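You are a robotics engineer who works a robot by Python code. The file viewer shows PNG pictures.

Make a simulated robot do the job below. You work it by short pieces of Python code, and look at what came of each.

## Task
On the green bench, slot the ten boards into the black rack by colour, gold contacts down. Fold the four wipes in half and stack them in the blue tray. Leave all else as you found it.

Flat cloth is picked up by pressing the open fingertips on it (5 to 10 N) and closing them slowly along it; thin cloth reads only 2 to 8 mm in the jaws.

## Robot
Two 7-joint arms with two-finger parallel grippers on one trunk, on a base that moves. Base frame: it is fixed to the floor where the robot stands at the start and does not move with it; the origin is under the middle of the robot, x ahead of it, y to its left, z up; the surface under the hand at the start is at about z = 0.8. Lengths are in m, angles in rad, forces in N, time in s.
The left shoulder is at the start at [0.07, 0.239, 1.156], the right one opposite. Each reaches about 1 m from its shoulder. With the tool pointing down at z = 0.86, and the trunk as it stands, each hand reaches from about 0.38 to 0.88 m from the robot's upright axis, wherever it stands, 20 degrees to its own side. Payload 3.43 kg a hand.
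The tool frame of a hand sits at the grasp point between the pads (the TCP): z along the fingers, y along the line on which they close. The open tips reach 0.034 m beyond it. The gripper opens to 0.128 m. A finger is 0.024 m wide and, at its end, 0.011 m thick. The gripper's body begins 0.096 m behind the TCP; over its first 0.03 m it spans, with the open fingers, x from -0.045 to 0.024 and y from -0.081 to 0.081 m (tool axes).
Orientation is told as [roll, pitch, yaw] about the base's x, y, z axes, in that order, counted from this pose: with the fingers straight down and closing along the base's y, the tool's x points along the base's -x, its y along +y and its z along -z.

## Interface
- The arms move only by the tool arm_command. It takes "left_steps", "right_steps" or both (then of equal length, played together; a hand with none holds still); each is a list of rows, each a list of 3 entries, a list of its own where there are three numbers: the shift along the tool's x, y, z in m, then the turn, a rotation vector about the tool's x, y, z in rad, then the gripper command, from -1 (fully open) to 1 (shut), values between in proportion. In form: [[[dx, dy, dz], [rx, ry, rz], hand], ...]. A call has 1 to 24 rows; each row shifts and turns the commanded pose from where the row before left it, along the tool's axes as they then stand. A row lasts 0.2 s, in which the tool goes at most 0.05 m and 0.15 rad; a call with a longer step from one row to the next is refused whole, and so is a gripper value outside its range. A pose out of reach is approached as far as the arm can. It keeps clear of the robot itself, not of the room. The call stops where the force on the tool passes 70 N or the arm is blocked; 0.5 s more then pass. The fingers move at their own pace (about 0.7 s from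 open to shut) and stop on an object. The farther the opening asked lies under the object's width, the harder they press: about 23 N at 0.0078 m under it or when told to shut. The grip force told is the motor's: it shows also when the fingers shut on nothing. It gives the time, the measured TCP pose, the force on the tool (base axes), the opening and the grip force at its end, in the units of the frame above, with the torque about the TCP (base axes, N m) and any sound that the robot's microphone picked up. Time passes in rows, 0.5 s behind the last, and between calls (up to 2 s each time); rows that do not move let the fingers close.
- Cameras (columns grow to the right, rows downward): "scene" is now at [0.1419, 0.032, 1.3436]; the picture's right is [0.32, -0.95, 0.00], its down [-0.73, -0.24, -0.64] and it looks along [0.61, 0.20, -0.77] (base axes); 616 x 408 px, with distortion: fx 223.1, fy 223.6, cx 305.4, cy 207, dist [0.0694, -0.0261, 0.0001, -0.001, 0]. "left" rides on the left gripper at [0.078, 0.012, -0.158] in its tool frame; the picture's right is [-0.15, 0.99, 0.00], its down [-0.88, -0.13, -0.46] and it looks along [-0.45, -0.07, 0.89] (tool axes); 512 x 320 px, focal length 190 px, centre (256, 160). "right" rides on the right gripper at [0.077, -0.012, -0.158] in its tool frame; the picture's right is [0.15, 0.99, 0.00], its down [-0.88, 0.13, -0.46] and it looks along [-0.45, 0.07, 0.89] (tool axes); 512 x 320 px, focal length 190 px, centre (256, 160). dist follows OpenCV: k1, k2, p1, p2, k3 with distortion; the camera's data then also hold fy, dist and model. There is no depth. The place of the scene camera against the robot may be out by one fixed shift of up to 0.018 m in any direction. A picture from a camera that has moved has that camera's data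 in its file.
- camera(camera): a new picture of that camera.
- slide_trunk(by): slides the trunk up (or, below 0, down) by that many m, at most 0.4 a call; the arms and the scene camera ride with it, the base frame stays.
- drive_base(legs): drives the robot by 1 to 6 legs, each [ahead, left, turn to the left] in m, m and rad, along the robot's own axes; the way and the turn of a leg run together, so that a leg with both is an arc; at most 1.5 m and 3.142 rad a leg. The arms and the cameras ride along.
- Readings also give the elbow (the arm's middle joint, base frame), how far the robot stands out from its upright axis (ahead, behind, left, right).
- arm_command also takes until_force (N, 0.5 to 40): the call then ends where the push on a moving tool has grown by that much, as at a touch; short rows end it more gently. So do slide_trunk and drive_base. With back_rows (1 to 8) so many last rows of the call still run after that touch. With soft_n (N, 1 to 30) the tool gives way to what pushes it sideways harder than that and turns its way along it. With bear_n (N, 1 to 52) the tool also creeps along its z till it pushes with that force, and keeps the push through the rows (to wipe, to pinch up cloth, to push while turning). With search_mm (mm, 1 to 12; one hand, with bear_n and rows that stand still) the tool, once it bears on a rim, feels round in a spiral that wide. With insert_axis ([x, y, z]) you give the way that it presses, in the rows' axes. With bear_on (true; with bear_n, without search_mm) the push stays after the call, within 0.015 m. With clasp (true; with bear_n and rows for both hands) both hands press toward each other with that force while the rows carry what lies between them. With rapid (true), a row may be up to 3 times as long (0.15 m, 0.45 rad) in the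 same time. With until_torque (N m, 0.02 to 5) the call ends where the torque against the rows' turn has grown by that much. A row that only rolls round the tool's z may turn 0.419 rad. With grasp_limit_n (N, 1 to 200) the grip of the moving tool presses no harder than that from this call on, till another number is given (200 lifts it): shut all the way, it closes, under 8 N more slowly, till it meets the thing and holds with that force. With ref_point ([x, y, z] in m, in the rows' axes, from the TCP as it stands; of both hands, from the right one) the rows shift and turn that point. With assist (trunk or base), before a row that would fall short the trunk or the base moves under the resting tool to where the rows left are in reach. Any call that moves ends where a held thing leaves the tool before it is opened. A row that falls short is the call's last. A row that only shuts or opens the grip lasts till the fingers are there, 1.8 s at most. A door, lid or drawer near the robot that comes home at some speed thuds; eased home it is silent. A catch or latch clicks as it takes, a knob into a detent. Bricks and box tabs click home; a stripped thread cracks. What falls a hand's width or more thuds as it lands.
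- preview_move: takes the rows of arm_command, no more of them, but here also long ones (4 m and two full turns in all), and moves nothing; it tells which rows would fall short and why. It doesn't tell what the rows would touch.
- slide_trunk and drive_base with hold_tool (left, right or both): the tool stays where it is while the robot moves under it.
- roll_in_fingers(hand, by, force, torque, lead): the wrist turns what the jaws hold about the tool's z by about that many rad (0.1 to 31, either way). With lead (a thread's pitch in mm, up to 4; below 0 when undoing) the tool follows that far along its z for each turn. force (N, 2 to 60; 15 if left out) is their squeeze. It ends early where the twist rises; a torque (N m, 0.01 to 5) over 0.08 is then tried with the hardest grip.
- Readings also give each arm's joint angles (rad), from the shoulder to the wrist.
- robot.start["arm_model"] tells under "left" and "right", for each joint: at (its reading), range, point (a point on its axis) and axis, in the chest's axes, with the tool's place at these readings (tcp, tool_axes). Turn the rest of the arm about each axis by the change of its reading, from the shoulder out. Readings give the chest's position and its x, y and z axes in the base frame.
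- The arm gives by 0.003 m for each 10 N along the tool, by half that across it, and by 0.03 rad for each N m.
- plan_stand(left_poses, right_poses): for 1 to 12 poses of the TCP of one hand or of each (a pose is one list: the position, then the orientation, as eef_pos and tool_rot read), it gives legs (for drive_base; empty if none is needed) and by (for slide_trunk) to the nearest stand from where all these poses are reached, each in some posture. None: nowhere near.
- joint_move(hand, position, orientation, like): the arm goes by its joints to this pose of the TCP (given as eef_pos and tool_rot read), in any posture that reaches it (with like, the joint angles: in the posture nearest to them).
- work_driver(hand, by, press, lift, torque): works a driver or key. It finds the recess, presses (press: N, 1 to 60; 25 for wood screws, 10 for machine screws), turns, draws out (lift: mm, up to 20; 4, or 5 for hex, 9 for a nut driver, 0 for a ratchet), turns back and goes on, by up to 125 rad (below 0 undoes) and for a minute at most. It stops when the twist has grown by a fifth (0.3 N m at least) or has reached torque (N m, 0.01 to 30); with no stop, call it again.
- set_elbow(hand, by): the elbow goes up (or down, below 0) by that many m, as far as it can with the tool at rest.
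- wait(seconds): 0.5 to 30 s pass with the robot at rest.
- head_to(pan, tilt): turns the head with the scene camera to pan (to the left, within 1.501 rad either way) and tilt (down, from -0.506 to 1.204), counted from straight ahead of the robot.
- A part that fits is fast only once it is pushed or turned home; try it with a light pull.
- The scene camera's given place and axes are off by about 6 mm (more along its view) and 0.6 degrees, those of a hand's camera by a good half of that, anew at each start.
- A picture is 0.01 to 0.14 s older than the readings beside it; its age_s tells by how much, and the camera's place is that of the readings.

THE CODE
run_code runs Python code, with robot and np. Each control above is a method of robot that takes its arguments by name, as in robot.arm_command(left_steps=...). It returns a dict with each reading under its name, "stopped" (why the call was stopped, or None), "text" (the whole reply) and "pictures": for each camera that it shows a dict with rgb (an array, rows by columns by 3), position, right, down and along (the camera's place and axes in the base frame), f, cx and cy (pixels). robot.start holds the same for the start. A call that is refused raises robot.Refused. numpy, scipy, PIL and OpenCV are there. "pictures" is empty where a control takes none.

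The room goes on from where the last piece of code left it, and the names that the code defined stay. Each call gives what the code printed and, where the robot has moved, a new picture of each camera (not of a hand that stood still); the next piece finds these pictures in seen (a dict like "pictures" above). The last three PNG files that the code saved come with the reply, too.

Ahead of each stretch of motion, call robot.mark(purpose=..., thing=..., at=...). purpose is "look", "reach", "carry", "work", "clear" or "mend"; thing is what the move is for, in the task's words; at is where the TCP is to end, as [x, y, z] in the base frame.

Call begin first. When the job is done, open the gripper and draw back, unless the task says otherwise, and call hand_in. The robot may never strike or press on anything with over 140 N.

Request:
begin()

```text
The code runs in /workdir/runs/start0.
t: 0.0
left_eef_pos: [0.3452, 0.4996, 1.0012]
left_tool_rot: [0.0, 0.002, 0.0]
left_contact_force: [0.0, 0.0, 0.0]
left_moment: [0.0, 0.0, 0.0]
left_opening: 0.1282
left_grasp_force: 0.1
left_joint angles: [-0.826, 1.468, 1.159, 2.293, 1.738, -1.862, 0.66]
left_elbow: [0.069, 0.669, 1.137]
right_eef_pos: [0.6106, 0.0406, 1.0092]
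right_tool_rot: [-0.002, 0.002, 0.0]
right_contact_force: [0.0, 0.0, 0.0]
right_moment: [0.0, 0.0, 0.0]
right_opening: 0.1282
right_grasp_force: 0.2
right_joint angles: [1.684, 0.166, -1.489, 1.482, -1.468, 1.679, -1.815]
right_elbow: [0.495, -0.278, 1.207]
trunk travel left (down, up): [-0.637, 0.303]
robot x, y, heading: [0.0016, -0.0016, 0.001]
stands out: [0.66, 0.3, 0.75, 0.34]
chest position: [0.0038, 0.0024, 1.1561]
chest axes: [[1.0, 0.0, -0.0033], [0.0, 1.0, -0.0021], [0.0033, 0.0021, 1.0]]
head pan, tilt: [0.321, 0.874]
at 0 s; pictures: scene, right, left
```

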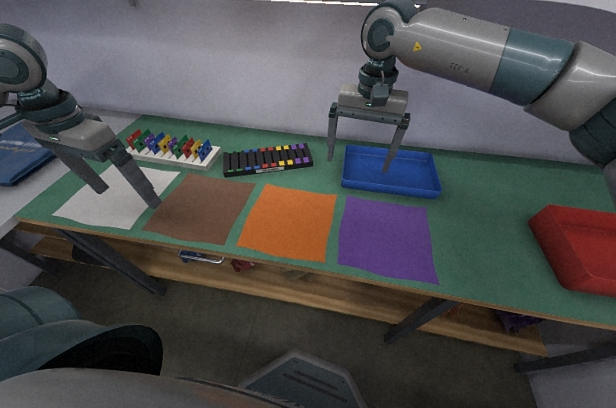

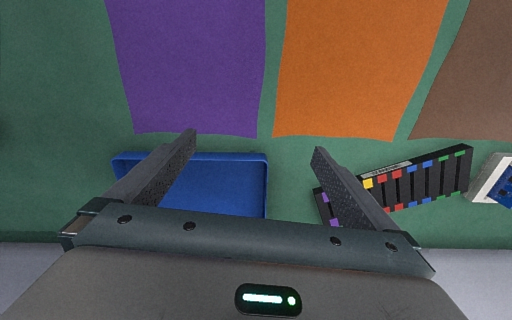

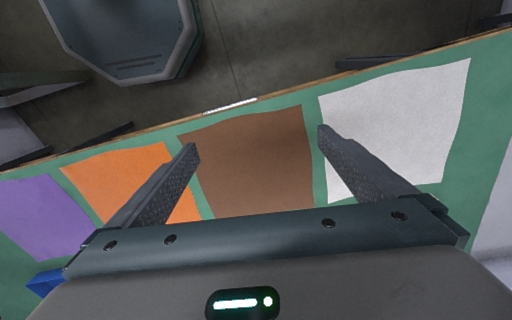

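```python
import numpy as np, cv2, json
from PIL import Image
print(robot.start.keys())
for k,v in robot.start.items():
    if k not in('pictures','text'): print(k,v)
for c,p in robot.start['pictures'].items():
    print(c,{k:v for k,v in p.items() if k!='rgb'})
def save(p,name,box=None,s=3):
    im=p['rgb'] if isinstance(p,dict) else p
    if box is not None:
        im=im[box[1]:box[3],box[0]:box[2]]
    im=cv2.resize(im,None,fx=s,fy=s,interpolation=cv2.INTER_CUBIC)
    Image.fromarray(im).save(name)
P=robot.start['pictures']
save(P['scene'],'s0.png',s=2.5)
save(P['scene'],'s1.png',(110,110,330,190),s=7)
save(P['right'],'s2.png',(290,120,512,250),s=6)
```

```text
dict_keys(['stopped', 'text', 't', 'left_eef_pos', 'left_tool_rot', 'left_contact_force', 'left_moment', 'left_opening', 'left_grasp_force', 'left_joint angles', 'left_elbow', 'right_eef_pos', 'right_tool_rot', 'right_contact_force', 'right_moment', 'right_opening', 'right_grasp_force', 'right_joint angles', 'right_elbow', 'trunk travel left (down, up)', 'robot x, y, heading', 'stands out', 'chest position', 'chest axes', 'head pan, tilt', 'pictures', 'arm_model'])
stopped None
t 0.0
left_eef_pos [0.3452, 0.4996, 1.0012]
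left_tool_rot [0.0, 0.002, 0.0]
left_contact_force [0.0, 0.0, 0.0]
left_moment [0.0, 0.0, 0.0]
left_opening 0.1282
left_grasp_force 0.1
left_joint angles [-0.826, 1.468, 1.159, 2.293, 1.738, -1.862, 0.66]
left_elbow [0.069, 0.669, 1.137]
right_eef_pos [0.6106, 0.0406, 1.0092]
right_tool_rot [-0.002, 0.002, 0.0]
right_contact_force [0.0, 0.0, 0.0]
right_moment [0.0, 0.0, 0.0]
right_opening 0.1282
right_grasp_force 0.2
right_joint angles [1.684, 0.166, -1.489, 1.482, -1.468, 1.679, -1.815]
right_elbow [0.495, -0.278, 1.207]
trunk travel left (down, up) [-0.637, 0.303]
robot x, y, heading [0.0016, -0.0016, 0.001]
stands out [0.66, 0.3, 0.75, 0.34]
chest position [0.0038, 0.0024, 1.1561]
chest axes [[1.0, 0.0, -0.0033], [0.0, 1.0, -0.0021], [0.0033, 0.0021, 1.0]]
head pan, tilt [0.321, 0.874]
arm_model {'left': {'at': [-0.82606, 1.46835, 1.15925, 2.29406, 1.73817, -1.86296, 0.66008], 'range': [[-1.15192, 2.96706], [-0.40143, 2.56563], [-2.56563, 2.56563], [0.03491, 2.51327], [-2.86234, 2.86234], [-2.00713, 2.00713], [-3.00197, 3.00197]], 'point': [[0.0662, 0.1609, 0.0009], [0.0662, 0.237, 0.0011], [0.0566, 0.3649, -0.0076], [0.0648, 0.6663, -0.0172], [0.1645, 0.6292, 0.0195], [0.3372, 0.4945, 0.0858], [0.3375, 0.4947, 0.0308]], 'axis': [[0.0, -1.0, -0.0021], [0.6802, 0.0015, -0.733], [0.075, -0.9949, 0.0675], [0.3317, -0.039, -0.9426], [-0.7546, 0.5887, -0.2899], [-0.6135, -0.7896, -0.0066], [-0.0056, -0.0039, 1.0]], 'slides': [False, False, False, False, False, False, False], 'tcp': [0.3386, 0.4954, -0.1502], 'tool_axes': [[-1.0, 0.0004, -0.0056], [0.0004, 1.0, 0.0039], [0.0056, 0.0039, -1.0]]}, 'right': {'at': [1.68424, 0.16581, -1.48877, 1.48266, -1.46869, 1.67953, -1.81514], 'range': [[-1.15192, 2.96706], [-0.40143, 2.56563], [-2.56563, 2.56563], [0.03491, 2.51327], [-2.86234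, 2.86234], [-2.00713, 2.00713], [-3.00197, 3.00197]], 'point': [[0.0662, -0.1657, 0.0002], [0.0662, -0.2418, 0.0001], [0.1921, -0.2631, 0.0148], [0.4909, -0.2806, 0.0525], [0.5481, -0.1849, 0.068], [0.6029, 0.0358, 0.0937], [0.6032, 0.036, 0.0387]], 'axis': [[0.0, -1.0, -0.0021], [0.1164, 0.0021, -0.9932], [0.9796, -0.1653, 0.1144], [-0.1294, -0.0828, 0.9881], [0.2396, 0.9644, 0.1122], [-0.9704, 0.2415, -0.0037], [0.0045, 0.0027, -1.0]], 'slides': [False, False, False, False, False, False, False], 'tcp': [0.604, 0.0365, -0.1423], 'tool_axes': [[-1.0, -0.0005, -0.0045], [-0.0005, 1.0, 0.0027], [0.0045, 0.0027, -1.0]]}}
scene {'position': array([0.1419, 0.032 , 1.3436]), 'right': array([ 3.160e-01, -9.487e-01,  9.000e-04]), 'down': array([-0.7301, -0.2438, -0.6383]), 'along': array([ 0.6058,  0.2011, -0.7698]), 'f': 223.1, 'cx': 305.4, 'cy': 207.0, 'fy': 223.6, 'dist': array([ 0.0694, -0.0261,  0.0001, -0.001 ,  0.    ]), 'model': 'radial', 'age_s': 0.016}
right {'position': array([0.5333, 0.0294, 1.1681]), 'right': array([-1.470e-01,  9.892e-01, -9.000e-04]), 'down': array([0.8819, 0.1314, 0.4528]), 'along': array([ 0.4479,  0.0658, -0.8917]), 'f': 189.5, 'cx': 256.0, 'cy': 160.0, 'age_s': 0.022}
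left {'position': array([0.2679, 0.5106, 1.16  ]), 'right': array([ 1.464e-01,  9.893e-01, -5.000e-04]), 'down': array([ 0.8814, -0.1302,  0.4541]), 'along': array([ 0.4491, -0.0669, -0.8909]), 'f': 189.5, 'cx': 256.0, 'cy': 160.0, 'age_s': 0.041}
at 0 s; pictures: s0.png, s1.png, s2.png
```

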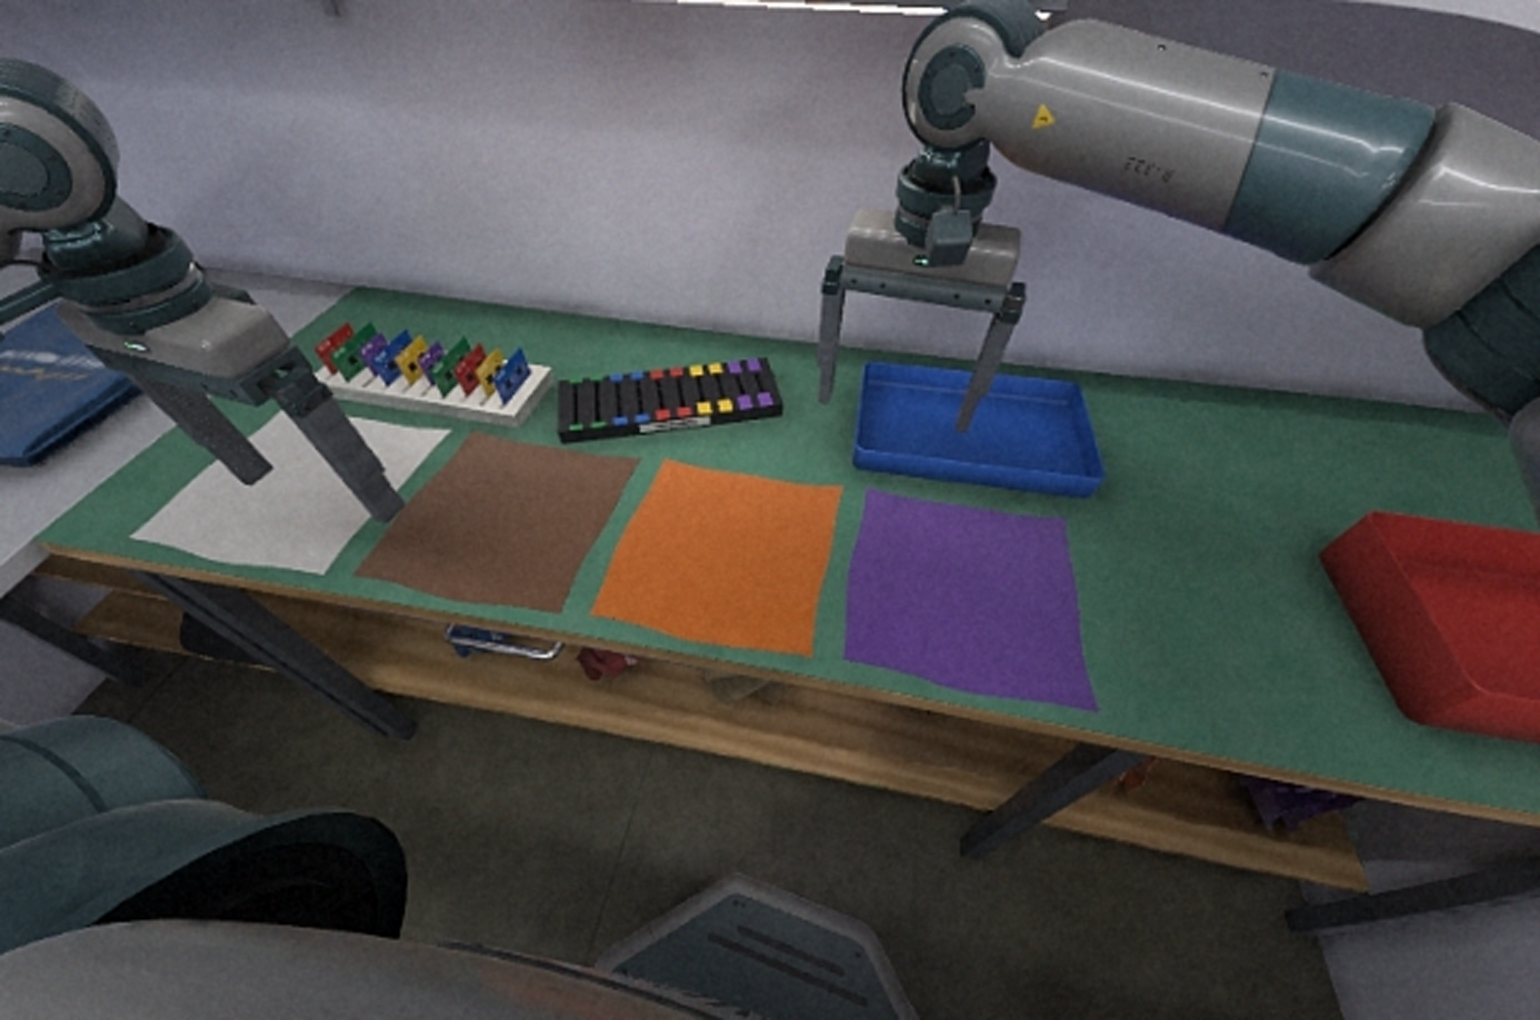

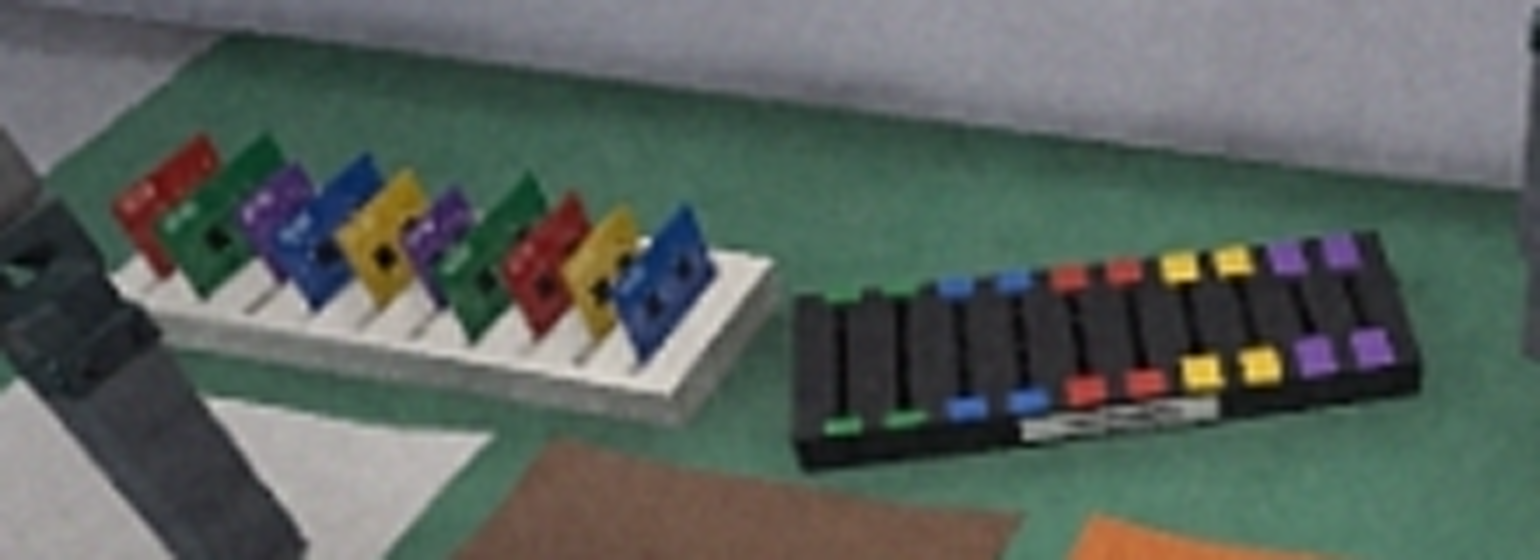

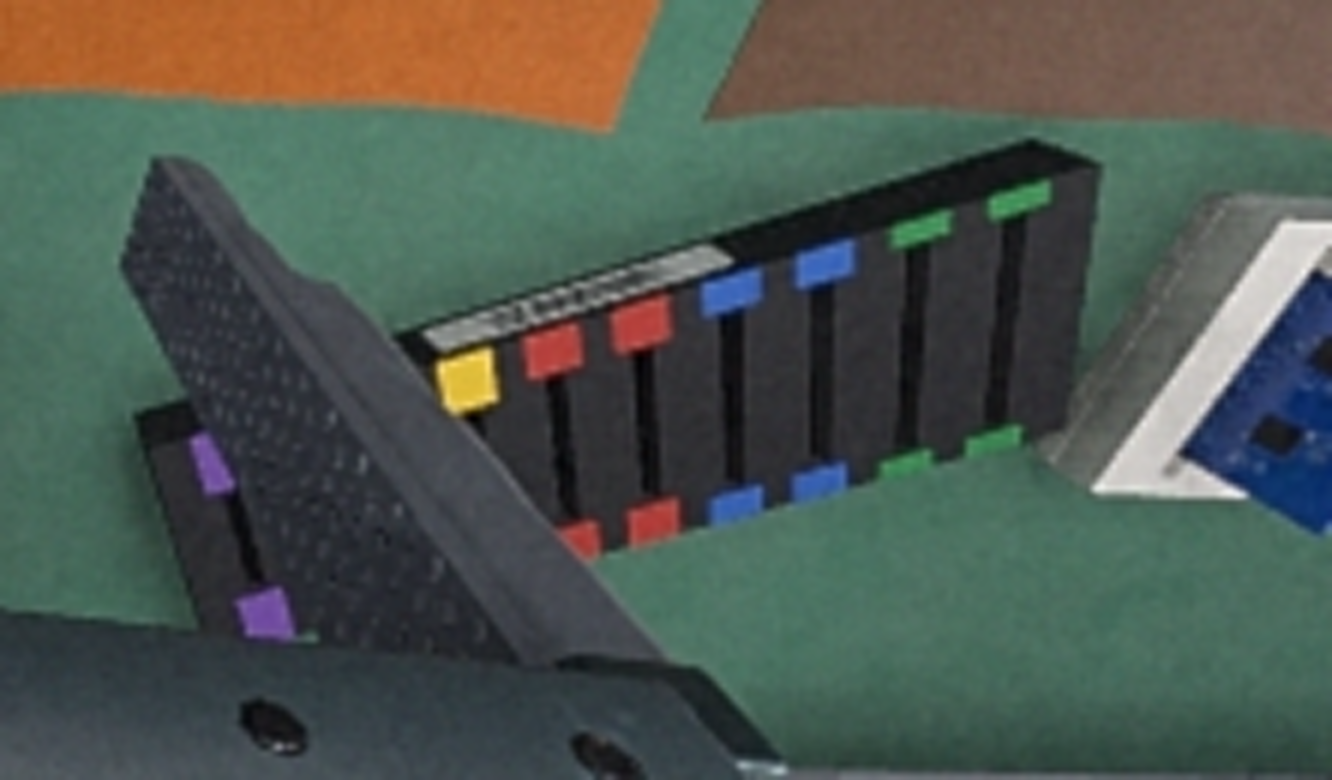

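```python
from scipy.spatial.transform import Rotation as Rot
def Kd(p):
    K=np.array([[p['f'],0,p['cx']],[0,p.get('fy',p['f']),p['cy']],[0,0,1.]])
    d=np.array(p.get('dist',np.zeros(5)),float)
    return K,d
def Rc(p):
    R=np.array([p['right'],p['down'],p['along']],float)
    u,s,vt=np.linalg.svd(R); return u@vt
def proj(p,X):
    X=np.atleast_2d(np.array(X,float))
    c=(X-p['position'])@Rc(p).T
    K,d=Kd(p)
    x=c[:,0]/c[:,2]; y=c[:,1]/c[:,2]
    r2=x*x+y*y
    rad=1+d[0]*r2+d[1]*r2*r2+d[4]*r2**3
    xd=x*rad+2*d[2]*x*y+d[3]*(r2+2*x*x); yd=y*rad+d[2]*(r2+2*y*y)+2*d[3]*x*y
    return np.stack([K[0,0]*xd+K[0,2],K[1,1]*yd+K[1,2]],1)
def ray(p,uv):
    uv=np.atleast_2d(np.array(uv,float))
    K,d=Kd(p)
    n=cv2.undistortPointsIter(uv.reshape(-1,1,2),K,d,None,None,(cv2.TERM_CRITERIA_COUNT,50,1e-9)).reshape(-1,2)
    v=np.c_[n,np.ones(len(n))]@Rc(p)
    return v/np.linalg.norm(v,axis=1,keepdims=True)
def onz(p,uv,z):
    v=ray(p,uv); t=(z-p['position'][2])/v[:,2]
    return p['position']+v*t[:,None]
def tri(obs):
    A=np.zeros((3,3));b=np.zeros(3)
    for p,uv in obs:
        v=ray(p,uv)[0];M=np.eye(3)-np.outer(v,v);A+=M;b+=M@p['position']
    X=np.linalg.solve(A,b)
    return X,[np.round(proj(p,X)[0]-uv,2) for p,uv in obs]
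def ortho(p,z,xr,yr,res=0.001,grid=0.05,name=None):
    xs=np.arange(xr[1],xr[0],-res); ys=np.arange(yr[1],yr[0],-res)
    X,Y=np.meshgrid(xs,ys,indexing='ij')
    uv=proj(p,np.stack([X.ravel(),Y.ravel(),np.full(X.size,z)],1)).reshape(X.shape+(2,)).astype(np.float32)
    im=cv2.remap(p['rgb'],uv[...,0],uv[...,1],cv2.INTER_CUBIC)
    im=np.clip(im,0,255).astype(np.uint8)
    if grid:
        im=im.copy(); ov=im.copy()
        for x in np.arange(np.ceil(xr[0]/grid)*grid,xr[1],grid):
            r=int(round((xr[1]-x)/res)); cv2.line(ov,(0,r),(im.shape[1],r),(255,255,255),1); cv2.putText(im,'%.2f'%x,(2,r-2),0,0.4,(255,255,0),1)
        for y in np.arange(np.ceil(yr[0]/grid)*grid,yr[1],grid):
            c=int(round((yr[1]-y)/res)); cv2.line(ov,(c,0),(c,im.shape[0]),(255,255,255),1); cv2.putText(im,'%.2f'%y,(c+2,12),0,0.4,(255,255,0),1)
        im=cv2.addWeighted(im,0.8,ov,0.2,0)
    if name: Image.fromarray(im).save(name)
    return im
def avg(cam,n=6):
    ps=[robot.camera(camera=cam)['pictures'][cam] for i in range(n)]
    p=dict(ps[-1]); p['rgb']=np.round(np.mean([q['rgb'].astype(float) for q in ps],0)).astype(np.uint8)
    print(cam,'std between',np.std([q['rgb'].astype(float) for q in ps],0).mean())
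    return p
S0=avg('scene');R0=avg('right');L0=avg('left')
ortho(S0,0.8,(0.25,0.95),(-0.45,0.95),name='o0.png')
ortho(R0,0.8,(0.25,0.95),(-0.45,0.95),name='o1.png')
ortho(L0,0.8,(0.25,0.95),(-0.45,0.95),name='o2.png')
```

```text
scene std between 1.9112488475282985
right std between 2.7321509151877157
left std between 6.126627274491858
at 0 s; pictures: o0.png, o1.png, o2.png
```

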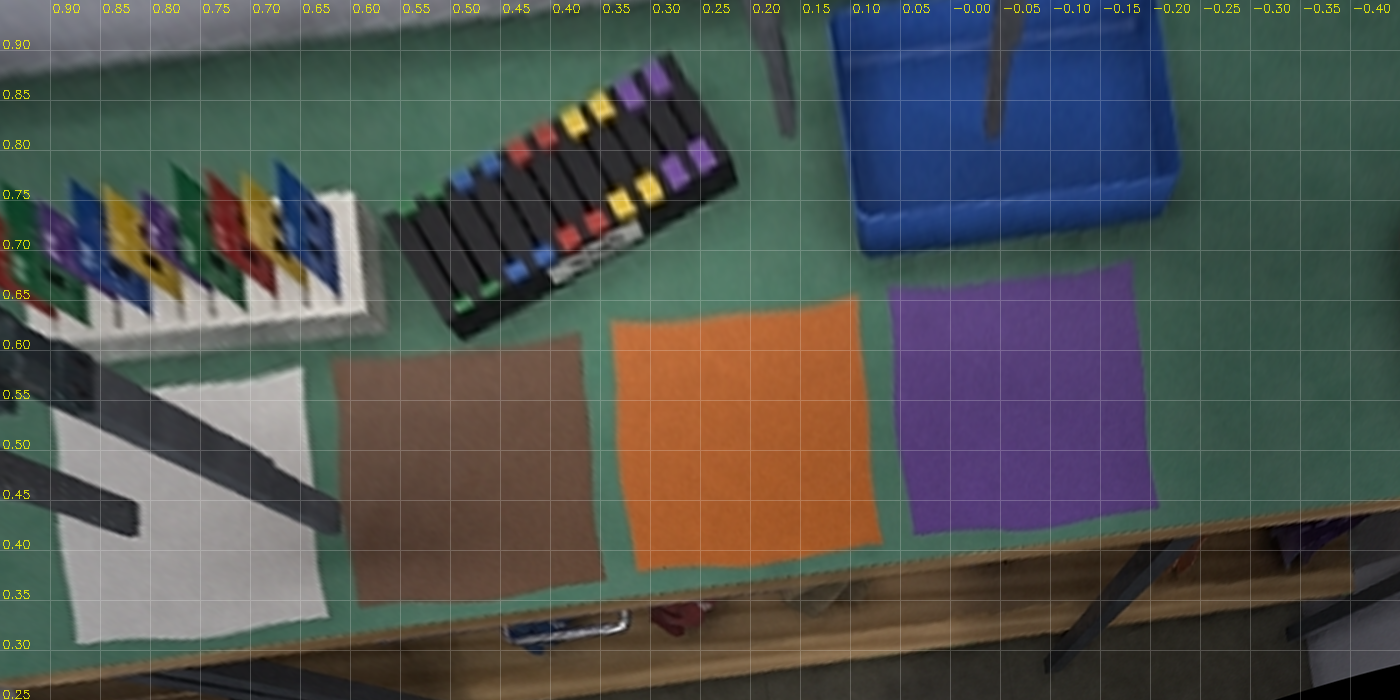

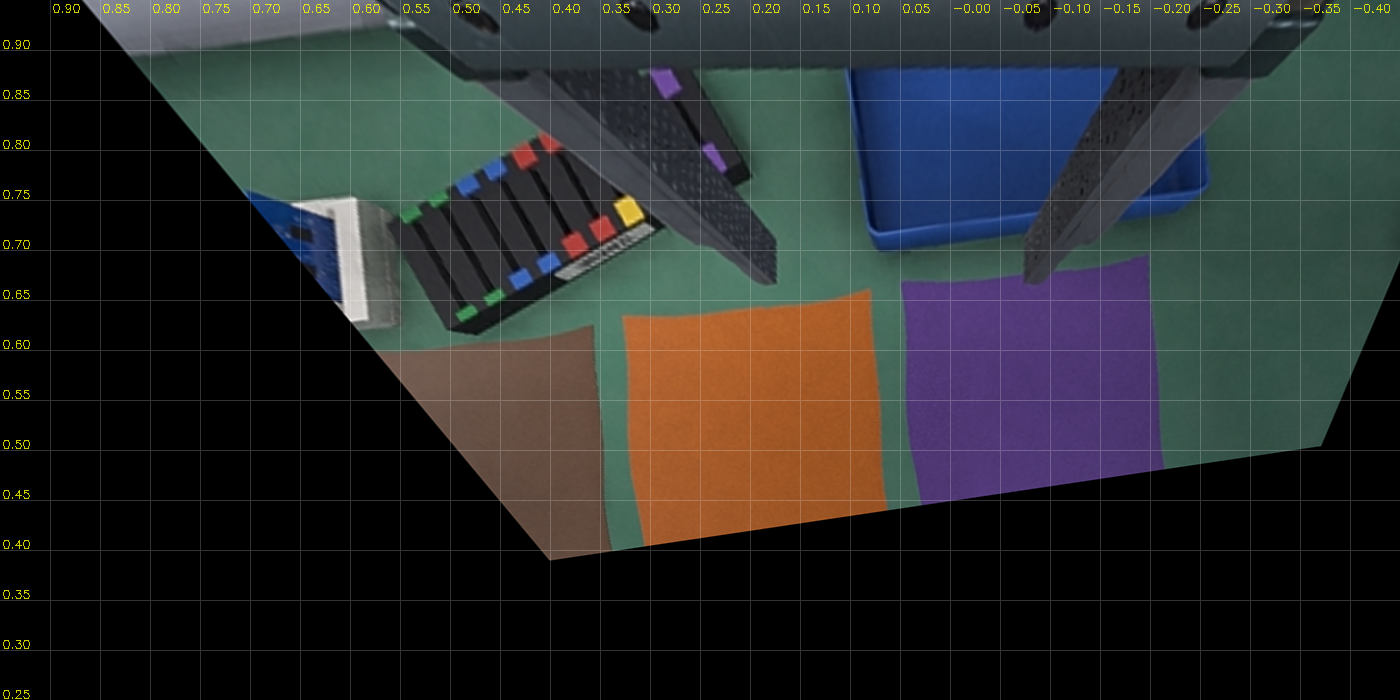

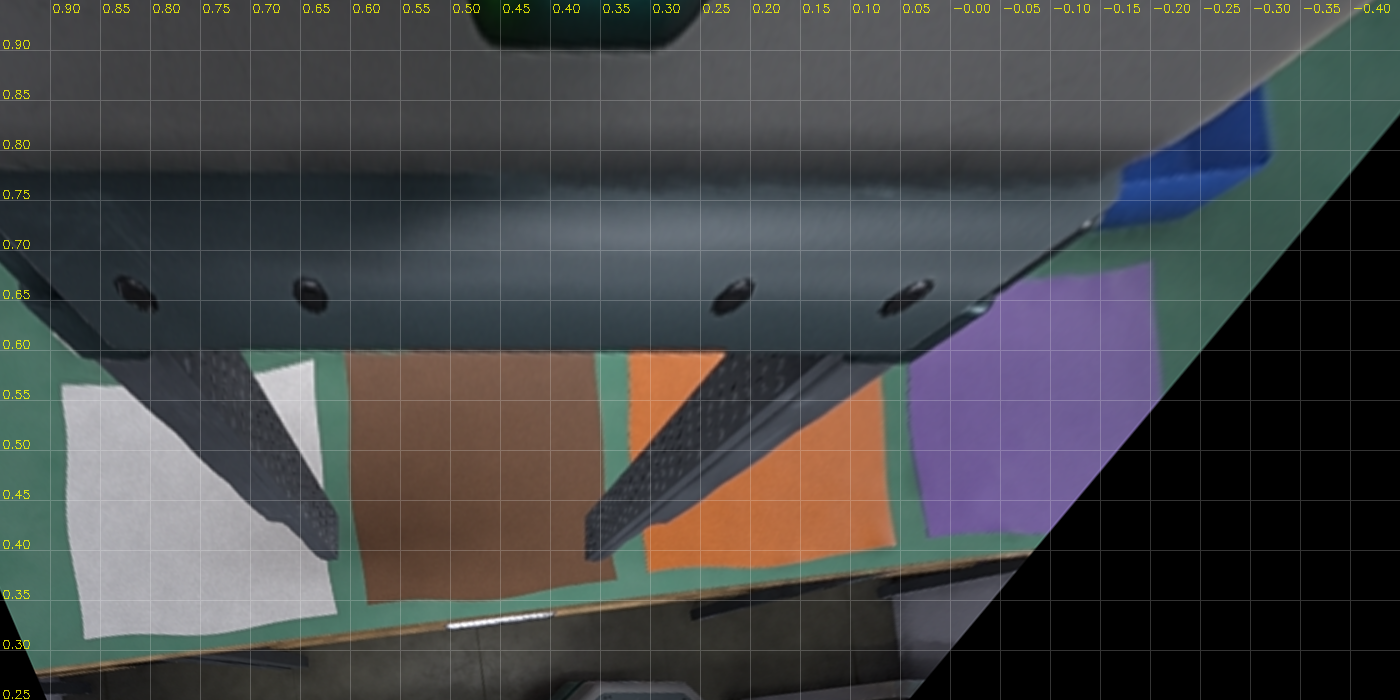

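```python
save(L0,'a.png',s=3)
save(S0,'b.png',(0,200,616,408),s=2.5)
save(S0,'c.png',(115,118,230,178),s=13)
```

```text
at 0 s; pictures: a.png, b.png, c.png
```

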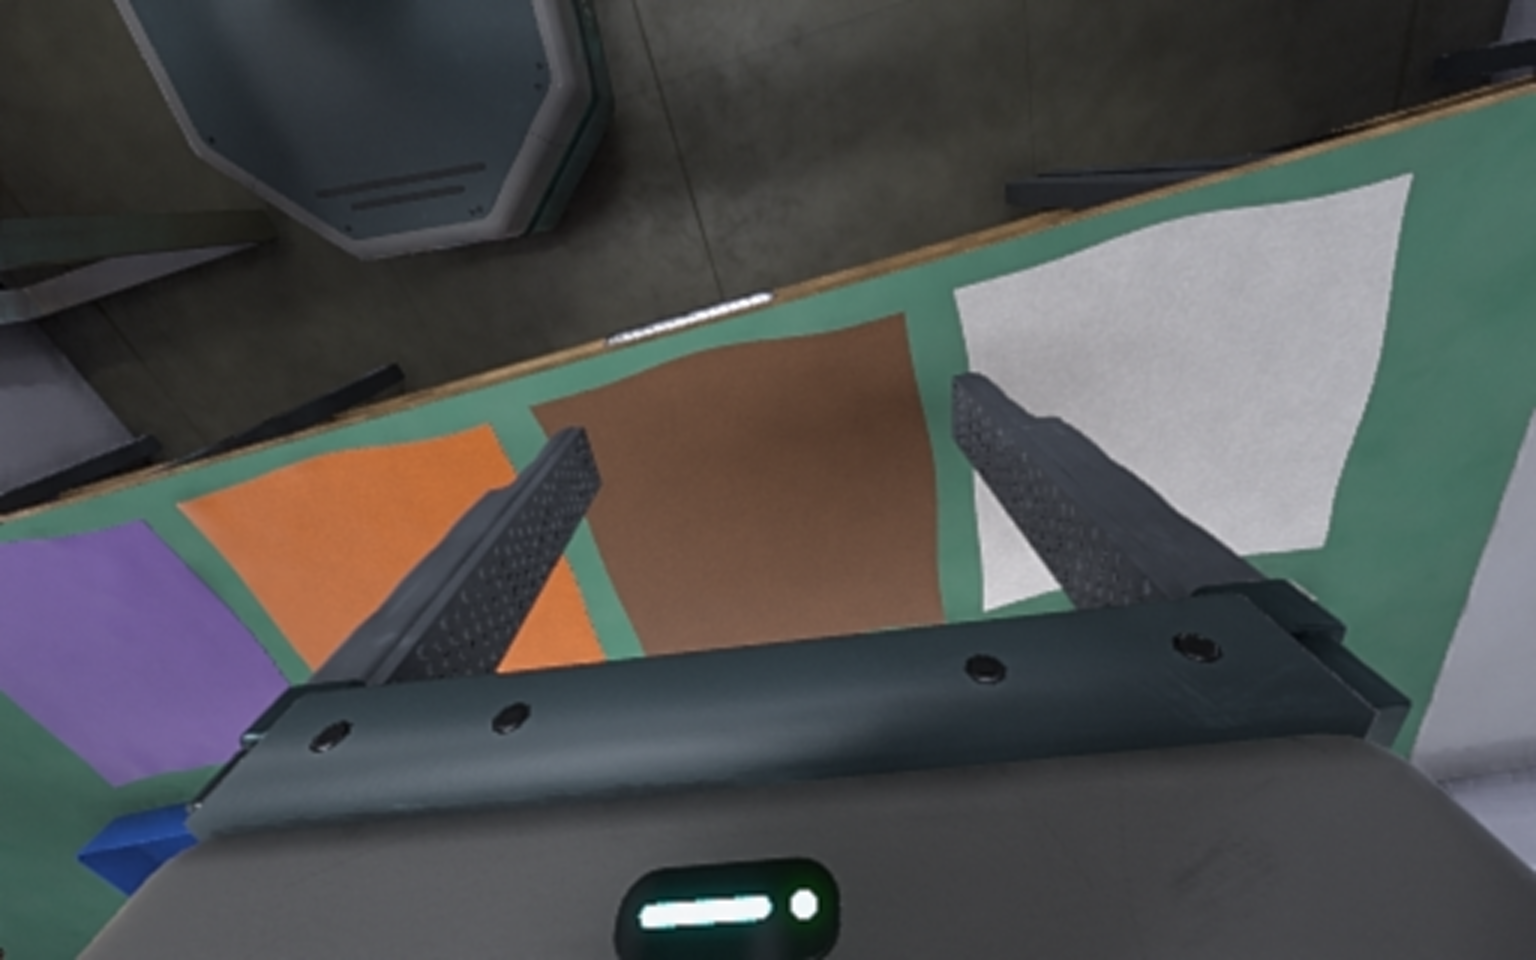

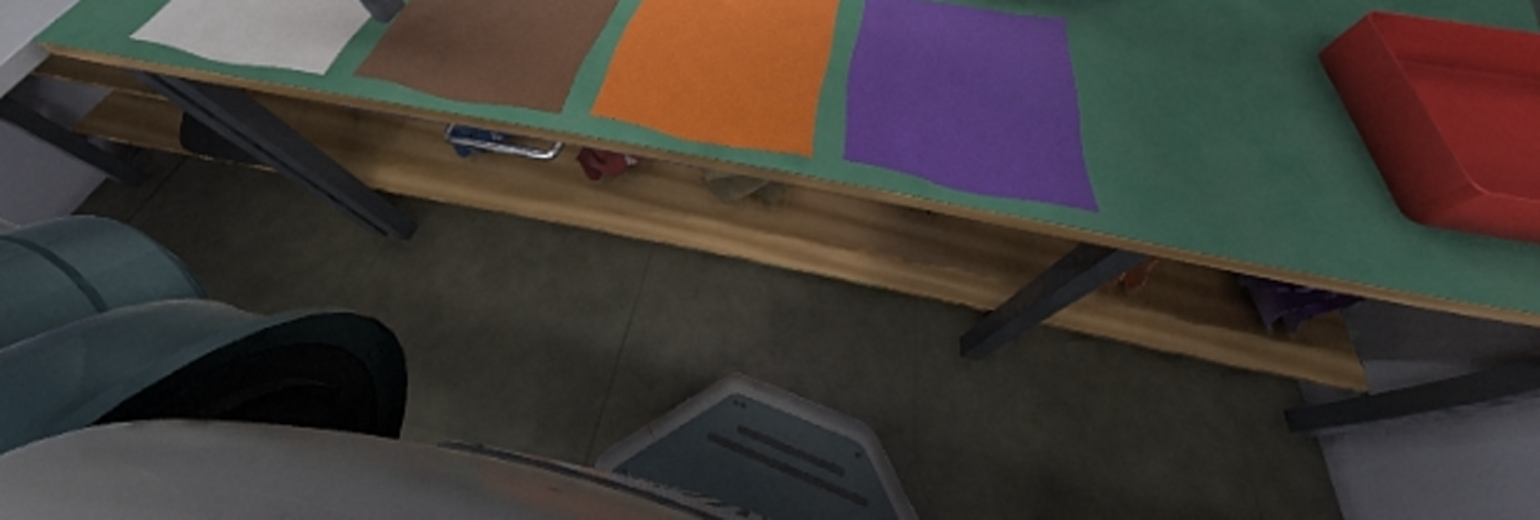

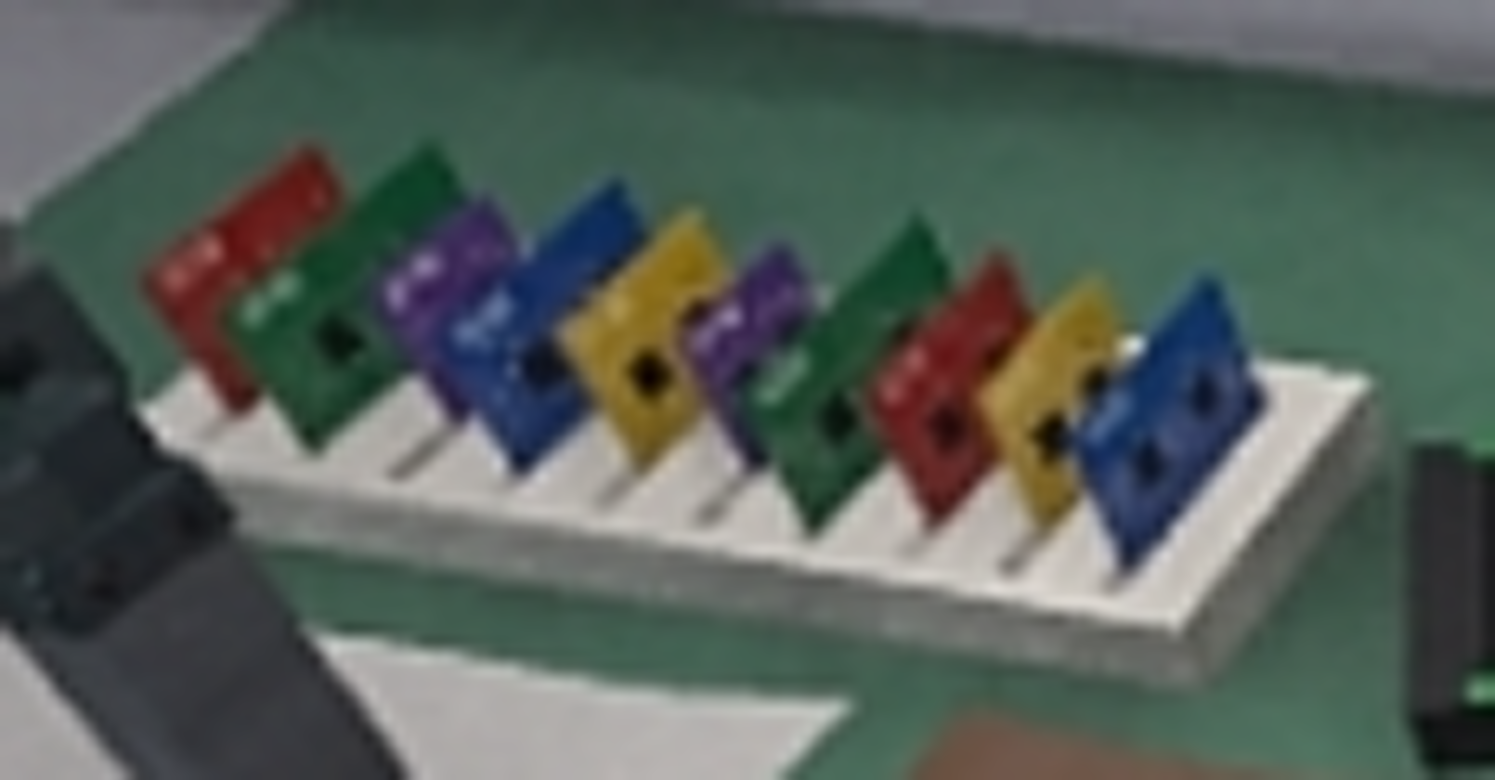

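```python
np.set_printoptions(precision=4,suppress=True,linewidth=160)
def px(x,y,box,s): return np.array([box[0]+(x+0.5)/s-0.5,box[1]+(y+0.5)/s-0.5])
bb=(0,200);
print('legs',onz(S0,[px(405,240,bb,2.5),px(965,358,bb,2.5),px(140,185,bb,2.5)],0))
print('legs L',onz(L0,[px(1008,195,(0,0),3),px(400,375,(0,0),3)],0))
print('base corner',tri([(S0,px(735,373,bb,2.5)),(L0,px(520,236,(0,0),3))]),tri([(S0,px(875,425,bb,2.5)),(L0,px(360,258,(0,0),3))]))
cb=(115,118)
print('holder bottom',onz(S0,[px(1205,690,cb,13)],0.8))
for z in(0.82,0.825,0.83): print('holder top',z,onz(S0,[px(1180,630,cb,13),px(1372,378,cb,13)],z))
near=[(143,280),(222,315),(372,295),(440,335),(553,330),(680,345),(745,400),(865,395),(978,400),(1068,435)]
far=[(315,143),(432,140),(485,195),(618,175),(695,205),(785,240),(918,210),(1000,250),(1097,275),(1210,272)]
low=[(235,415),(315,455),(455,425),(522,480),(645,470),(752,470),(812,538),(932,530),(1043,532),(1128,575)]
for a,b,c in zip(near,far,low):
    lo=onz(S0,px(*c,cb,13),0.825)[0]
    # height where near top corner is above lo
    v=ray(S0,px(*a,cb,13))[0]; t=((lo-S0['position'])[:2]@v[:2])/(v[:2]@v[:2]); T=S0['position']+t*v
    F=onz(S0,px(*b,cb,13),0.872)[0];N=onz(S0,px(*a,cb,13),0.872)[0]
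    print(lo,T,N,F,np.linalg.norm(F-N).round(4),np.arctan2(*(F-N)[1::-1]).round(3))
```

```text
legs [[ 0.3108  0.9571  0.    ]
 [ 0.475  -0.2917  0.    ]
 [ 0.2279  1.6458  0.    ]]
legs L [[ 0.3376  0.94    0.    ]
 [ 0.4936 -0.3038  0.    ]]
base corner (array([0.273 , 0.1266, 0.2211]), [array([-0.09,  0.17]), array([0.01, 0.17])]) (array([ 0.2711, -0.1043,  0.2591]), [array([-0.54,  1.4 ]), array([0.17, 1.19])])
holder bottom [[0.6189 0.5624 0.8   ]]
holder top 0.82 [[0.6201 0.563  0.82  ]
 [0.7362 0.576  0.82  ]]
holder top 0.825 [[0.6156 0.5579 0.825 ]
 [0.7305 0.5708 0.825 ]]
holder top 0.83 [[0.611  0.5529 0.83  ]
 [0.7248 0.5656 0.83  ]]
[0.6092 0.8557 0.825 ] [0.6101 0.8551 0.8679] [0.6061 0.848  0.872 ] [0.6744 0.856  0.872 ] 0.0688 0.116
[0.6018 0.822  0.825 ] [0.6028 0.8214 0.8694] [0.6003 0.817  0.872 ] [0.6867 0.8275 0.872 ] 0.087 0.121
[0.6255 0.7967 0.825 ] [0.6259 0.7964 0.8668] [0.6206 0.788  0.872 ] [0.6692 0.7945 0.872 ] 0.049 0.133
[0.6113 0.7622 0.825 ] [0.6133 0.7609 0.8706] [0.6119 0.7588 0.872 ] [0.6897 0.7681 0.872 ] 0.0783 0.119
[0.626  0.7344 0.825 ] [0.6248 0.7353 0.8708] [0.6235 0.7335 0.872 ] [0.6845 0.7387 0.872 ] 0.0613 0.085
[0.6357 0.7074 0.825 ] [0.6356 0.7075 0.8657] [0.629  0.6986 0.872 ] [0.6787 0.705  0.872 ] 0.0501 0.129
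[0.6161 0.6728 0.825 ] [0.6179 0.6714 0.8688] [0.6147 0.6672 0.872 ] [0.7032 0.6809 0.872 ] 0.0896 0.154
[0.6297 0.645  0.825 ] [0.6303 0.6445 0.8686] [0.6268 0.6402 0.872 ] [0.6944 0.6482 0.872 ] 0.0681 0.118
[0.6389 0.6165 0.825 ] [0.6387 0.6167 0.8681] [0.6346 0.6119 0.872 ] [0.6932 0.6167 0.872 ] 0.0587 0.082
[0.6307 0.5842 0.825 ] [0.6314 0.5835 0.8703] [0.6296 0.5815 0.872 ] [0.7047 0.5891 0.872 ] 0.0754 0.102
at 0 s; pictures: none, as the robot has not moved
```

```python
b1=(110,110);b2=(290,120)
sn=[(843,425),(905,417),(967,408),(1027,400),(1086,391),(1146,382),(1203,372),(1261,364),(1316,355),(1373,347)]
sf=[(843,296),(900,292),(956,287),(1014,282),(1069,277),(1124,272),(1180,267),(1234,261),(1288,257),(1339,251)]
rn=[(1020,200),(921,229),(826,262),(731,292),(640,323),(553,351),(468,381)]
rf=[(993,441),(906,464),(819,484),(735,504),(654,520)]
for a,b in list(zip(sn,rn))+list(zip(sf,rf)): print(tri([(S0,px(*a,b1,7)),(R0,px(*b,b2,6))]), onz(S0,px(*a,b1,7),0.825),onz(R0,px(*b,b2,6),0.825))
N=onz(S0,[px(*a,b1,7) for a in sn],0.825);F=onz(S0,[px(*a,b1,7) for a in sf],0.825)
print((N+F)/2); print(np.arctan2((F-N)[:,1],(F-N)[:,0]))
C=(N+F)/2; d=C[-1]-C[0]; print(np.linalg.norm(d)/9,np.arctan2(d[0],-d[1]))
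poses=[[0.64,0.853,0.88,0,0,0.11],[0.668,0.585,0.88,0,0,0.11],[0.64,0.853,0.95,0,0,0.11],[*C[0,:2],0.88,0,0,0.52],[*C[-1,:2],0.88,0,0,0.52],[*C[-1,:2],0.95,0,0,0.52]]
r=robot.plan_stand(left_poses=[[float(x) for x in p] for p in poses]); print(r['text'])
```

```text
(array([0.6363, 0.4773, 0.8085]), [array([0.36, 0.64]), array([1.21, 0.82])]) [[0.6236 0.4664 0.825 ]] [[0.6303 0.4532 0.825 ]]
(array([0.6523, 0.4512, 0.8077]), [array([0.41, 0.72]), array([1.32, 0.93])]) [[0.6387 0.4409 0.825 ]] [[0.645  0.4271 0.825 ]]
(array([0.6696, 0.4256, 0.8071]), [array([0.37, 0.65]), array([1.15, 0.85])]) [[0.6547 0.4152 0.825 ]] [[0.6614 0.4025 0.825 ]]
(array([0.6873, 0.4006, 0.8049]), [array([0.41, 0.7 ]), array([1.19, 0.91])]) [[0.6699 0.3898 0.825 ]] [[0.6771 0.3765 0.825 ]]
(array([0.7056, 0.3757, 0.803 ]), [array([0.43, 0.71]), array([1.18, 0.94])]) [[0.6858 0.3648 0.825 ]] [[0.6935 0.3513 0.825 ]]
(array([0.7218, 0.3484, 0.8037]), [array([0.44, 0.71]), array([1.15, 0.94])]) [[0.702 0.339 0.825]] [[0.7089 0.3263 0.825 ]]
(array([0.7403, 0.3234, 0.8025]), [array([0.48, 0.74]), array([1.2 , 0.99])]) [[0.7186 0.3145 0.825 ]] [[0.7255 0.3017 0.825 ]]
(array([0.7348, 0.5363, 0.8045]), [array([0.2 , 0.45]), array([0.72, 0.63])]) [[0.7144 0.5192 0.825 ]] [[0.722  0.5051 0.825 ]]
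(array([0.7511, 0.5111, 0.8024]), [array([0.15, 0.34]), array([0.52, 0.48])]) [[0.7274 0.4926 0.825 ]] [[0.7366 0.4794 0.825 ]]
(array([0.7673, 0.4853, 0.8003]), [array([0.19, 0.44]), array([0.65, 0.62])]) [[0.7411 0.4667 0.825 ]] [[0.7502 0.4523 0.825 ]]
(array([0.782 , 0.4567, 0.8005]), [array([0.2 , 0.45]), array([0.63, 0.63])]) [[0.7553 0.4395 0.825 ]] [[0.7639 0.4258 0.825 ]]
(array([0.7953, 0.4286, 0.8006]), [array([0.27, 0.61]), array([0.84, 0.86])]) [[0.7691 0.4134 0.825 ]] [[0.7758 0.399  0.825 ]]
[[0.669  0.4928 0.825 ]
 [0.683  0.4668 0.825 ]
 [0.6979 0.441  0.825 ]
 [0.7126 0.4146 0.825 ]
 [0.7274 0.3891 0.825 ]
 [0.7424 0.363  0.825 ]
 [0.7578 0.3372 0.825 ]
 [0.7729 0.3113 0.825 ]
 [0.7873 0.2856 0.825 ]
 [0.8023 0.2601 0.825 ]]
[0.5265 0.5284 0.537  0.5263 0.5282 0.5369 0.5266 0.5307 0.5236 0.5432]
0.02979692077177856 0.5201804688517632
legs: [[0.075, 0.225, 0.0], [0.0, 0.0, -0.262]]
by: 0.0
at 0 s; pictures: scene
```

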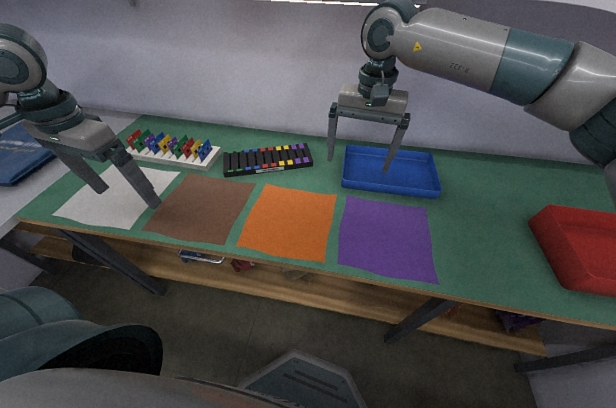

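```python
from scipy.optimize import least_squares
AM=robot.start['arm_model']
R0T=np.diag([-1.,1,-1])
def rpy2R(rpy): return Rot.from_euler('xyz',rpy).as_matrix()@R0T
def R2rpy(R): return Rot.from_matrix(R@R0T.T).as_euler('xyz')
def fk(h,q):
    m=AM[h];R=np.eye(3);t=np.zeros(3);pts=[]
    for i in range(7):
        a=np.array(m['axis'][i]);a/=np.linalg.norm(a);p=np.array(m['point'][i])
        pts.append(R@p+t)
        Ri=Rot.from_rotvec(a*(q[i]-m['at'][i])).as_matrix()
        t=R@(p-Ri@p)+t;R=R@Ri
    return R@np.array(m['tcp'])+t, R@np.array(m['tool_axes']).T,pts
def Rz(a): return Rot.from_euler('z',a).as_matrix()
def ik(h,pos,R,base,q0,zc=1.153):
    Rb=Rz(base[2]);pc=Rb.T@(np.array(pos)-np.array([base[0]+0.004,base[1],zc]));Rt=Rb.T@R
    rg=np.array(AM[h]['range']);q0=np.clip(q0,rg[:,0]+0.051,rg[:,1]-0.051)
    def f(q):
        p,Rr,_=fk(h,q); return np.r_[(p-pc),0.3*Rot.from_matrix(Rr.T@Rt).as_rotvec(),0.0005*(q-q0)]
    s=least_squares(f,q0,bounds=(rg[:,0]+0.05,rg[:,1]-0.05),max_nfev=60)
    return s.x,np.linalg.norm(s.fun[:6])
qL=np.array(robot.start['left_joint angles'])
print(fk('left',qL)[0]+robot.start['chest position'])
poses=[[0.645,0.845,0.88,0,0,0.11],[0.673,0.575,0.88,0,0,0.11],[0.645,0.845,0.95,0,0,0.11],[0.676,0.48,0.88,0,0,0.52],[0.81,0.247,0.88,0,0,0.52],[0.81,0.247,0.95,0,0,0.52]]
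for base in [(0.03,0.2,-0.26),(0.02,0.22,-0.35),(0.04,0.16,-0.1),(0.05,0.14,0),(0.02,0.25,-0.5),(0.04,0.2,-0.26)]:
    print(base,'edge dist',((0.395-0.128*base[1]-base[0])*0.992))
    for p in poses:
        q,e=ik('left',p[:3],rpy2R(p[3:]),base,qL); print('  ',q.round(2),round(e,4))
```

```text
[0.3427 0.4979 1.0058]
(0.03, 0.2, -0.26) edge dist 0.3366848
   [-1.08  1.6   0.94  1.29  1.62 -1.45  0.11] 0.0
   [-1.1   1.89  0.85  1.77  1.67 -1.29  0.81] 0.0
   [-0.97  1.6   1.03  1.3   1.57 -1.64  0.12] 0.0
   [-1.1   2.08  0.8   1.83  1.71 -1.18  1.43] 0.0
   [-1.1   2.52  0.74  1.58  1.98 -0.91  1.47] 0.0891
   [-1.1   2.52  0.88  1.51  1.99 -1.1   1.46] 0.0675
(0.02, 0.22, -0.35) edge dist 0.34406528
   [-0.97  1.46  0.96  1.35  1.51 -1.54  0.15] 0.0
   [-1.1   1.77  0.9   1.81  1.61 -1.36  0.85] 0.0
   [-0.91  1.47  1.09  1.35  1.47 -1.74  0.14] 0.0
   [-1.1   1.96  0.84  1.87  1.66 -1.25  1.48] 0.0
   [-1.1   2.52  0.68  1.52  2.04 -0.93  1.46] 0.0643
   [-1.1   2.52  0.83  1.43  2.03 -1.13  1.45] 0.0421
(0.04, 0.16, -0.1) edge dist 0.33184384000000006
   [-1.1   1.91  0.69  1.11  1.91 -1.27 -0.03] 0.0
   [-1.1   2.12  0.75  1.65  1.8  -1.16  0.69] 0.0
   [-1.1   1.86  0.96  1.11  1.76 -1.49 -0.  ] 0.0
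   [-1.1   2.29  0.72  1.73  1.84 -1.07  1.29] 0.0
   [-1.1   2.52  0.82  1.67  1.91 -0.87  1.45] 0.1365
   [-1.1   2.52  0.95  1.61  1.93 -1.03  1.43] 0.1159
(0.05, 0.14, 0) edge dist 0.32446336000000003
   [-1.1   2.15  0.41  1.    2.25 -1.13 -0.19] 0.0
   [-1.1   2.27  0.69  1.58  1.91 -1.08  0.6 ] 0.0
   [-1.1   2.05  0.77  1.    1.96 -1.39 -0.1 ] 0.0
   [-1.1   2.43  0.68  1.67  1.93 -1.    1.21] 0.0
   [-1.1   2.52  0.86  1.73  1.88 -0.84  1.43] 0.1677
   [-1.1   2.52  0.99  1.68  1.9  -0.98  1.41] 0.1476
(0.02, 0.25, -0.5) edge dist 0.34025599999999995
   [-0.99  1.21  1.18  1.47  1.36 -1.71  0.17] 0.0
   [-1.02  1.53  0.93  1.91  1.52 -1.5   0.92] 0.0
   [-0.96  1.24  1.33  1.47  1.34 -1.89  0.17] 0.0
   [-1.1   1.74  0.92  1.97  1.57 -1.37  1.56] 0.0
   [-1.1   2.52  0.56  1.42  2.15 -0.96  1.44] 0.0158
   [-1.1   2.48  0.76  1.35  2.07 -1.2   1.46] 0.0
(0.04, 0.2, -0.26) edge dist 0.3267648
   [-1.05  1.57  0.93  1.33  1.6  -1.46  0.13] 0.0
   [-1.1   1.86  0.87  1.8   1.65 -1.3   0.83] 0.0
   [-0.95  1.57  1.03  1.33  1.55 -1.66  0.13] 0.0
   [-1.1   2.06  0.82  1.87  1.69 -1.2   1.46] 0.0
   [-1.1   2.52  0.74  1.6   1.97 -0.91  1.49] 0.0842
   [-1.1   2.52  0.89  1.52  1.98 -1.1   1.48] 0.0624
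at 0 s; pictures: none, as the robot has not moved
```

```python
qn=np.array([1.5,0.6,-1.3,1.4,1.6,-1.65,0.5])
for base in [(0.03,0.2,-0.26),(0.02,0.22,-0.35),(0.04,0.16,-0.1),(0.05,0.14,0),(0.02,0.25,-0.5),(0.04,0.2,-0.26)]:
    print(base,'edge dist',((0.395-0.128*base[1]-base[0])*0.992))
    for p in poses:
        q,e=ik('left',p[:3],rpy2R(p[3:]),base,qn); print('  ',q.round(2),round(e,4),fk('left',q)[2][3].round(2))
```

```text
(0.03, 0.2, -0.26) edge dist 0.3366848
   [ 1.34  1.55 -1.45  1.29  1.6  -1.47  0.12] 0.0 [ 0.11  0.66 -0.  ]
   [ 1.33  1.31 -1.39  1.77  1.51 -1.54  0.82] 0.0 [ 0.2   0.64 -0.02]
   [ 1.44  1.55 -1.35  1.3   1.54 -1.66  0.12] 0.0 [0.11 0.66 0.  ]
   [ 1.33  1.16 -1.36  1.83  1.48 -1.59  1.44] 0.0 [ 0.26  0.62 -0.04]
   [ 1.42  0.52 -1.38  1.19  1.41 -1.63  1.43] 0.0 [ 0.45  0.42 -0.05]
   [ 1.52  0.52 -1.37  1.19  1.47 -1.71  1.44] 0.0 [ 0.45  0.42 -0.01]
(0.02, 0.22, -0.35) edge dist 0.34406528
   [ 1.36  1.66 -1.5   1.35  1.62 -1.44  0.15] 0.0 [0.06 0.67 0.01]
   [ 1.33  1.41 -1.41  1.81  1.52 -1.51  0.85] 0.0 [ 0.17  0.65 -0.02]
   [ 1.45  1.66 -1.38  1.35  1.57 -1.64  0.15] 0.0 [0.06 0.67 0.01]
   [ 1.33  1.25 -1.37  1.87  1.49 -1.56  1.48] 0.0 [ 0.23  0.63 -0.03]
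   [ 1.41  0.61 -1.37  1.22  1.41 -1.63  1.46] 0.0 [ 0.43  0.46 -0.05]
   [ 1.51  0.61 -1.36  1.22  1.47 -1.72  1.47] 0.0 [ 0.44  0.46 -0.01]
(0.04, 0.16, -0.1) edge dist 0.33184384000000006
   [ 1.35  1.31 -1.38  1.11  1.53 -1.53  0.01] 0.0 [ 0.21  0.64 -0.02]
   [ 1.35  1.13 -1.37  1.65  1.48 -1.58  0.72] 0.0 [ 0.27  0.61 -0.04]
   [ 1.48  1.31 -1.34  1.11  1.49 -1.69  0.01] 0.0 [ 0.21  0.64 -0.  ]
   [ 1.35  0.99 -1.36  1.73  1.46 -1.62  1.34] 0.0 [ 0.32  0.58 -0.05]
   [ 1.44  0.36 -1.41  1.07  1.41 -1.62  1.32] 0.0 [ 0.48  0.36 -0.05]
   [ 1.53  0.36 -1.39  1.08  1.46 -1.7   1.33] 0.0 [ 0.48  0.36 -0.01]
(0.05, 0.14, 0) edge dist 0.32446336000000003
   [ 1.38  1.16 -1.37  1.    1.5  -1.55 -0.06] 0.0 [ 0.26  0.62 -0.03]
   [ 1.37  1.02 -1.37  1.58  1.47 -1.6   0.66] 0.0 [ 0.32  0.58 -0.04]
   [ 1.51  1.16 -1.36  1.    1.47 -1.69 -0.06] 0.0 [ 0.27  0.62 -0.  ]
   [ 1.36  0.89 -1.36  1.67  1.45 -1.63  1.28] 0.0 [ 0.36  0.55 -0.05]
   [ 1.45  0.25 -1.42  1.01  1.41 -1.61  1.27] 0.0 [ 0.49  0.31 -0.04]
   [ 1.54  0.25 -1.4   1.01  1.46 -1.69  1.27] 0.0 [ 0.49  0.31 -0.  ]
(0.02, 0.25, -0.5) edge dist 0.34025599999999995
   [ 1.43  1.88 -1.6   1.47  1.63 -1.41  0.19] 0.0 [-0.03  0.66  0.01]
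   [ 1.35  1.6  -1.47  1.91  1.54 -1.46  0.92] 0.0 [0.09 0.67 0.  ]
   [ 1.49  1.88 -1.44  1.47  1.59 -1.62  0.19] 0.0 [-0.03  0.65  0.01]
   [ 1.33  1.43 -1.41  1.97  1.51 -1.51  1.55] 0.0 [ 0.16  0.66 -0.01]
   [ 1.37  0.79 -1.33  1.35  1.41 -1.64  1.56] 0.0 [ 0.39  0.52 -0.05]
   [ 1.49  0.79 -1.34  1.35  1.48 -1.73  1.57] 0.0 [ 0.39  0.52 -0.02]
(0.04, 0.2, -0.26) edge dist 0.3267648
   [ 1.34  1.57 -1.46  1.33  1.6  -1.46  0.13] 0.0 [ 0.1   0.67 -0.  ]
   [ 1.33  1.33 -1.39  1.8   1.51 -1.54  0.84] 0.0 [ 0.2   0.65 -0.02]
   [ 1.44  1.57 -1.36  1.33  1.55 -1.66  0.13] 0.0 [0.1  0.67 0.  ]
   [ 1.33  1.17 -1.36  1.87  1.48 -1.58  1.46] 0.0 [ 0.26  0.62 -0.04]
   [ 1.41  0.54 -1.38  1.24  1.41 -1.63  1.46] 0.0 [ 0.45  0.43 -0.05]
   [ 1.51  0.54 -1.37  1.24  1.47 -1.72  1.47] 0.0 [ 0.45  0.43 -0.01]
at 0 s; pictures: none, as the robot has not moved
```

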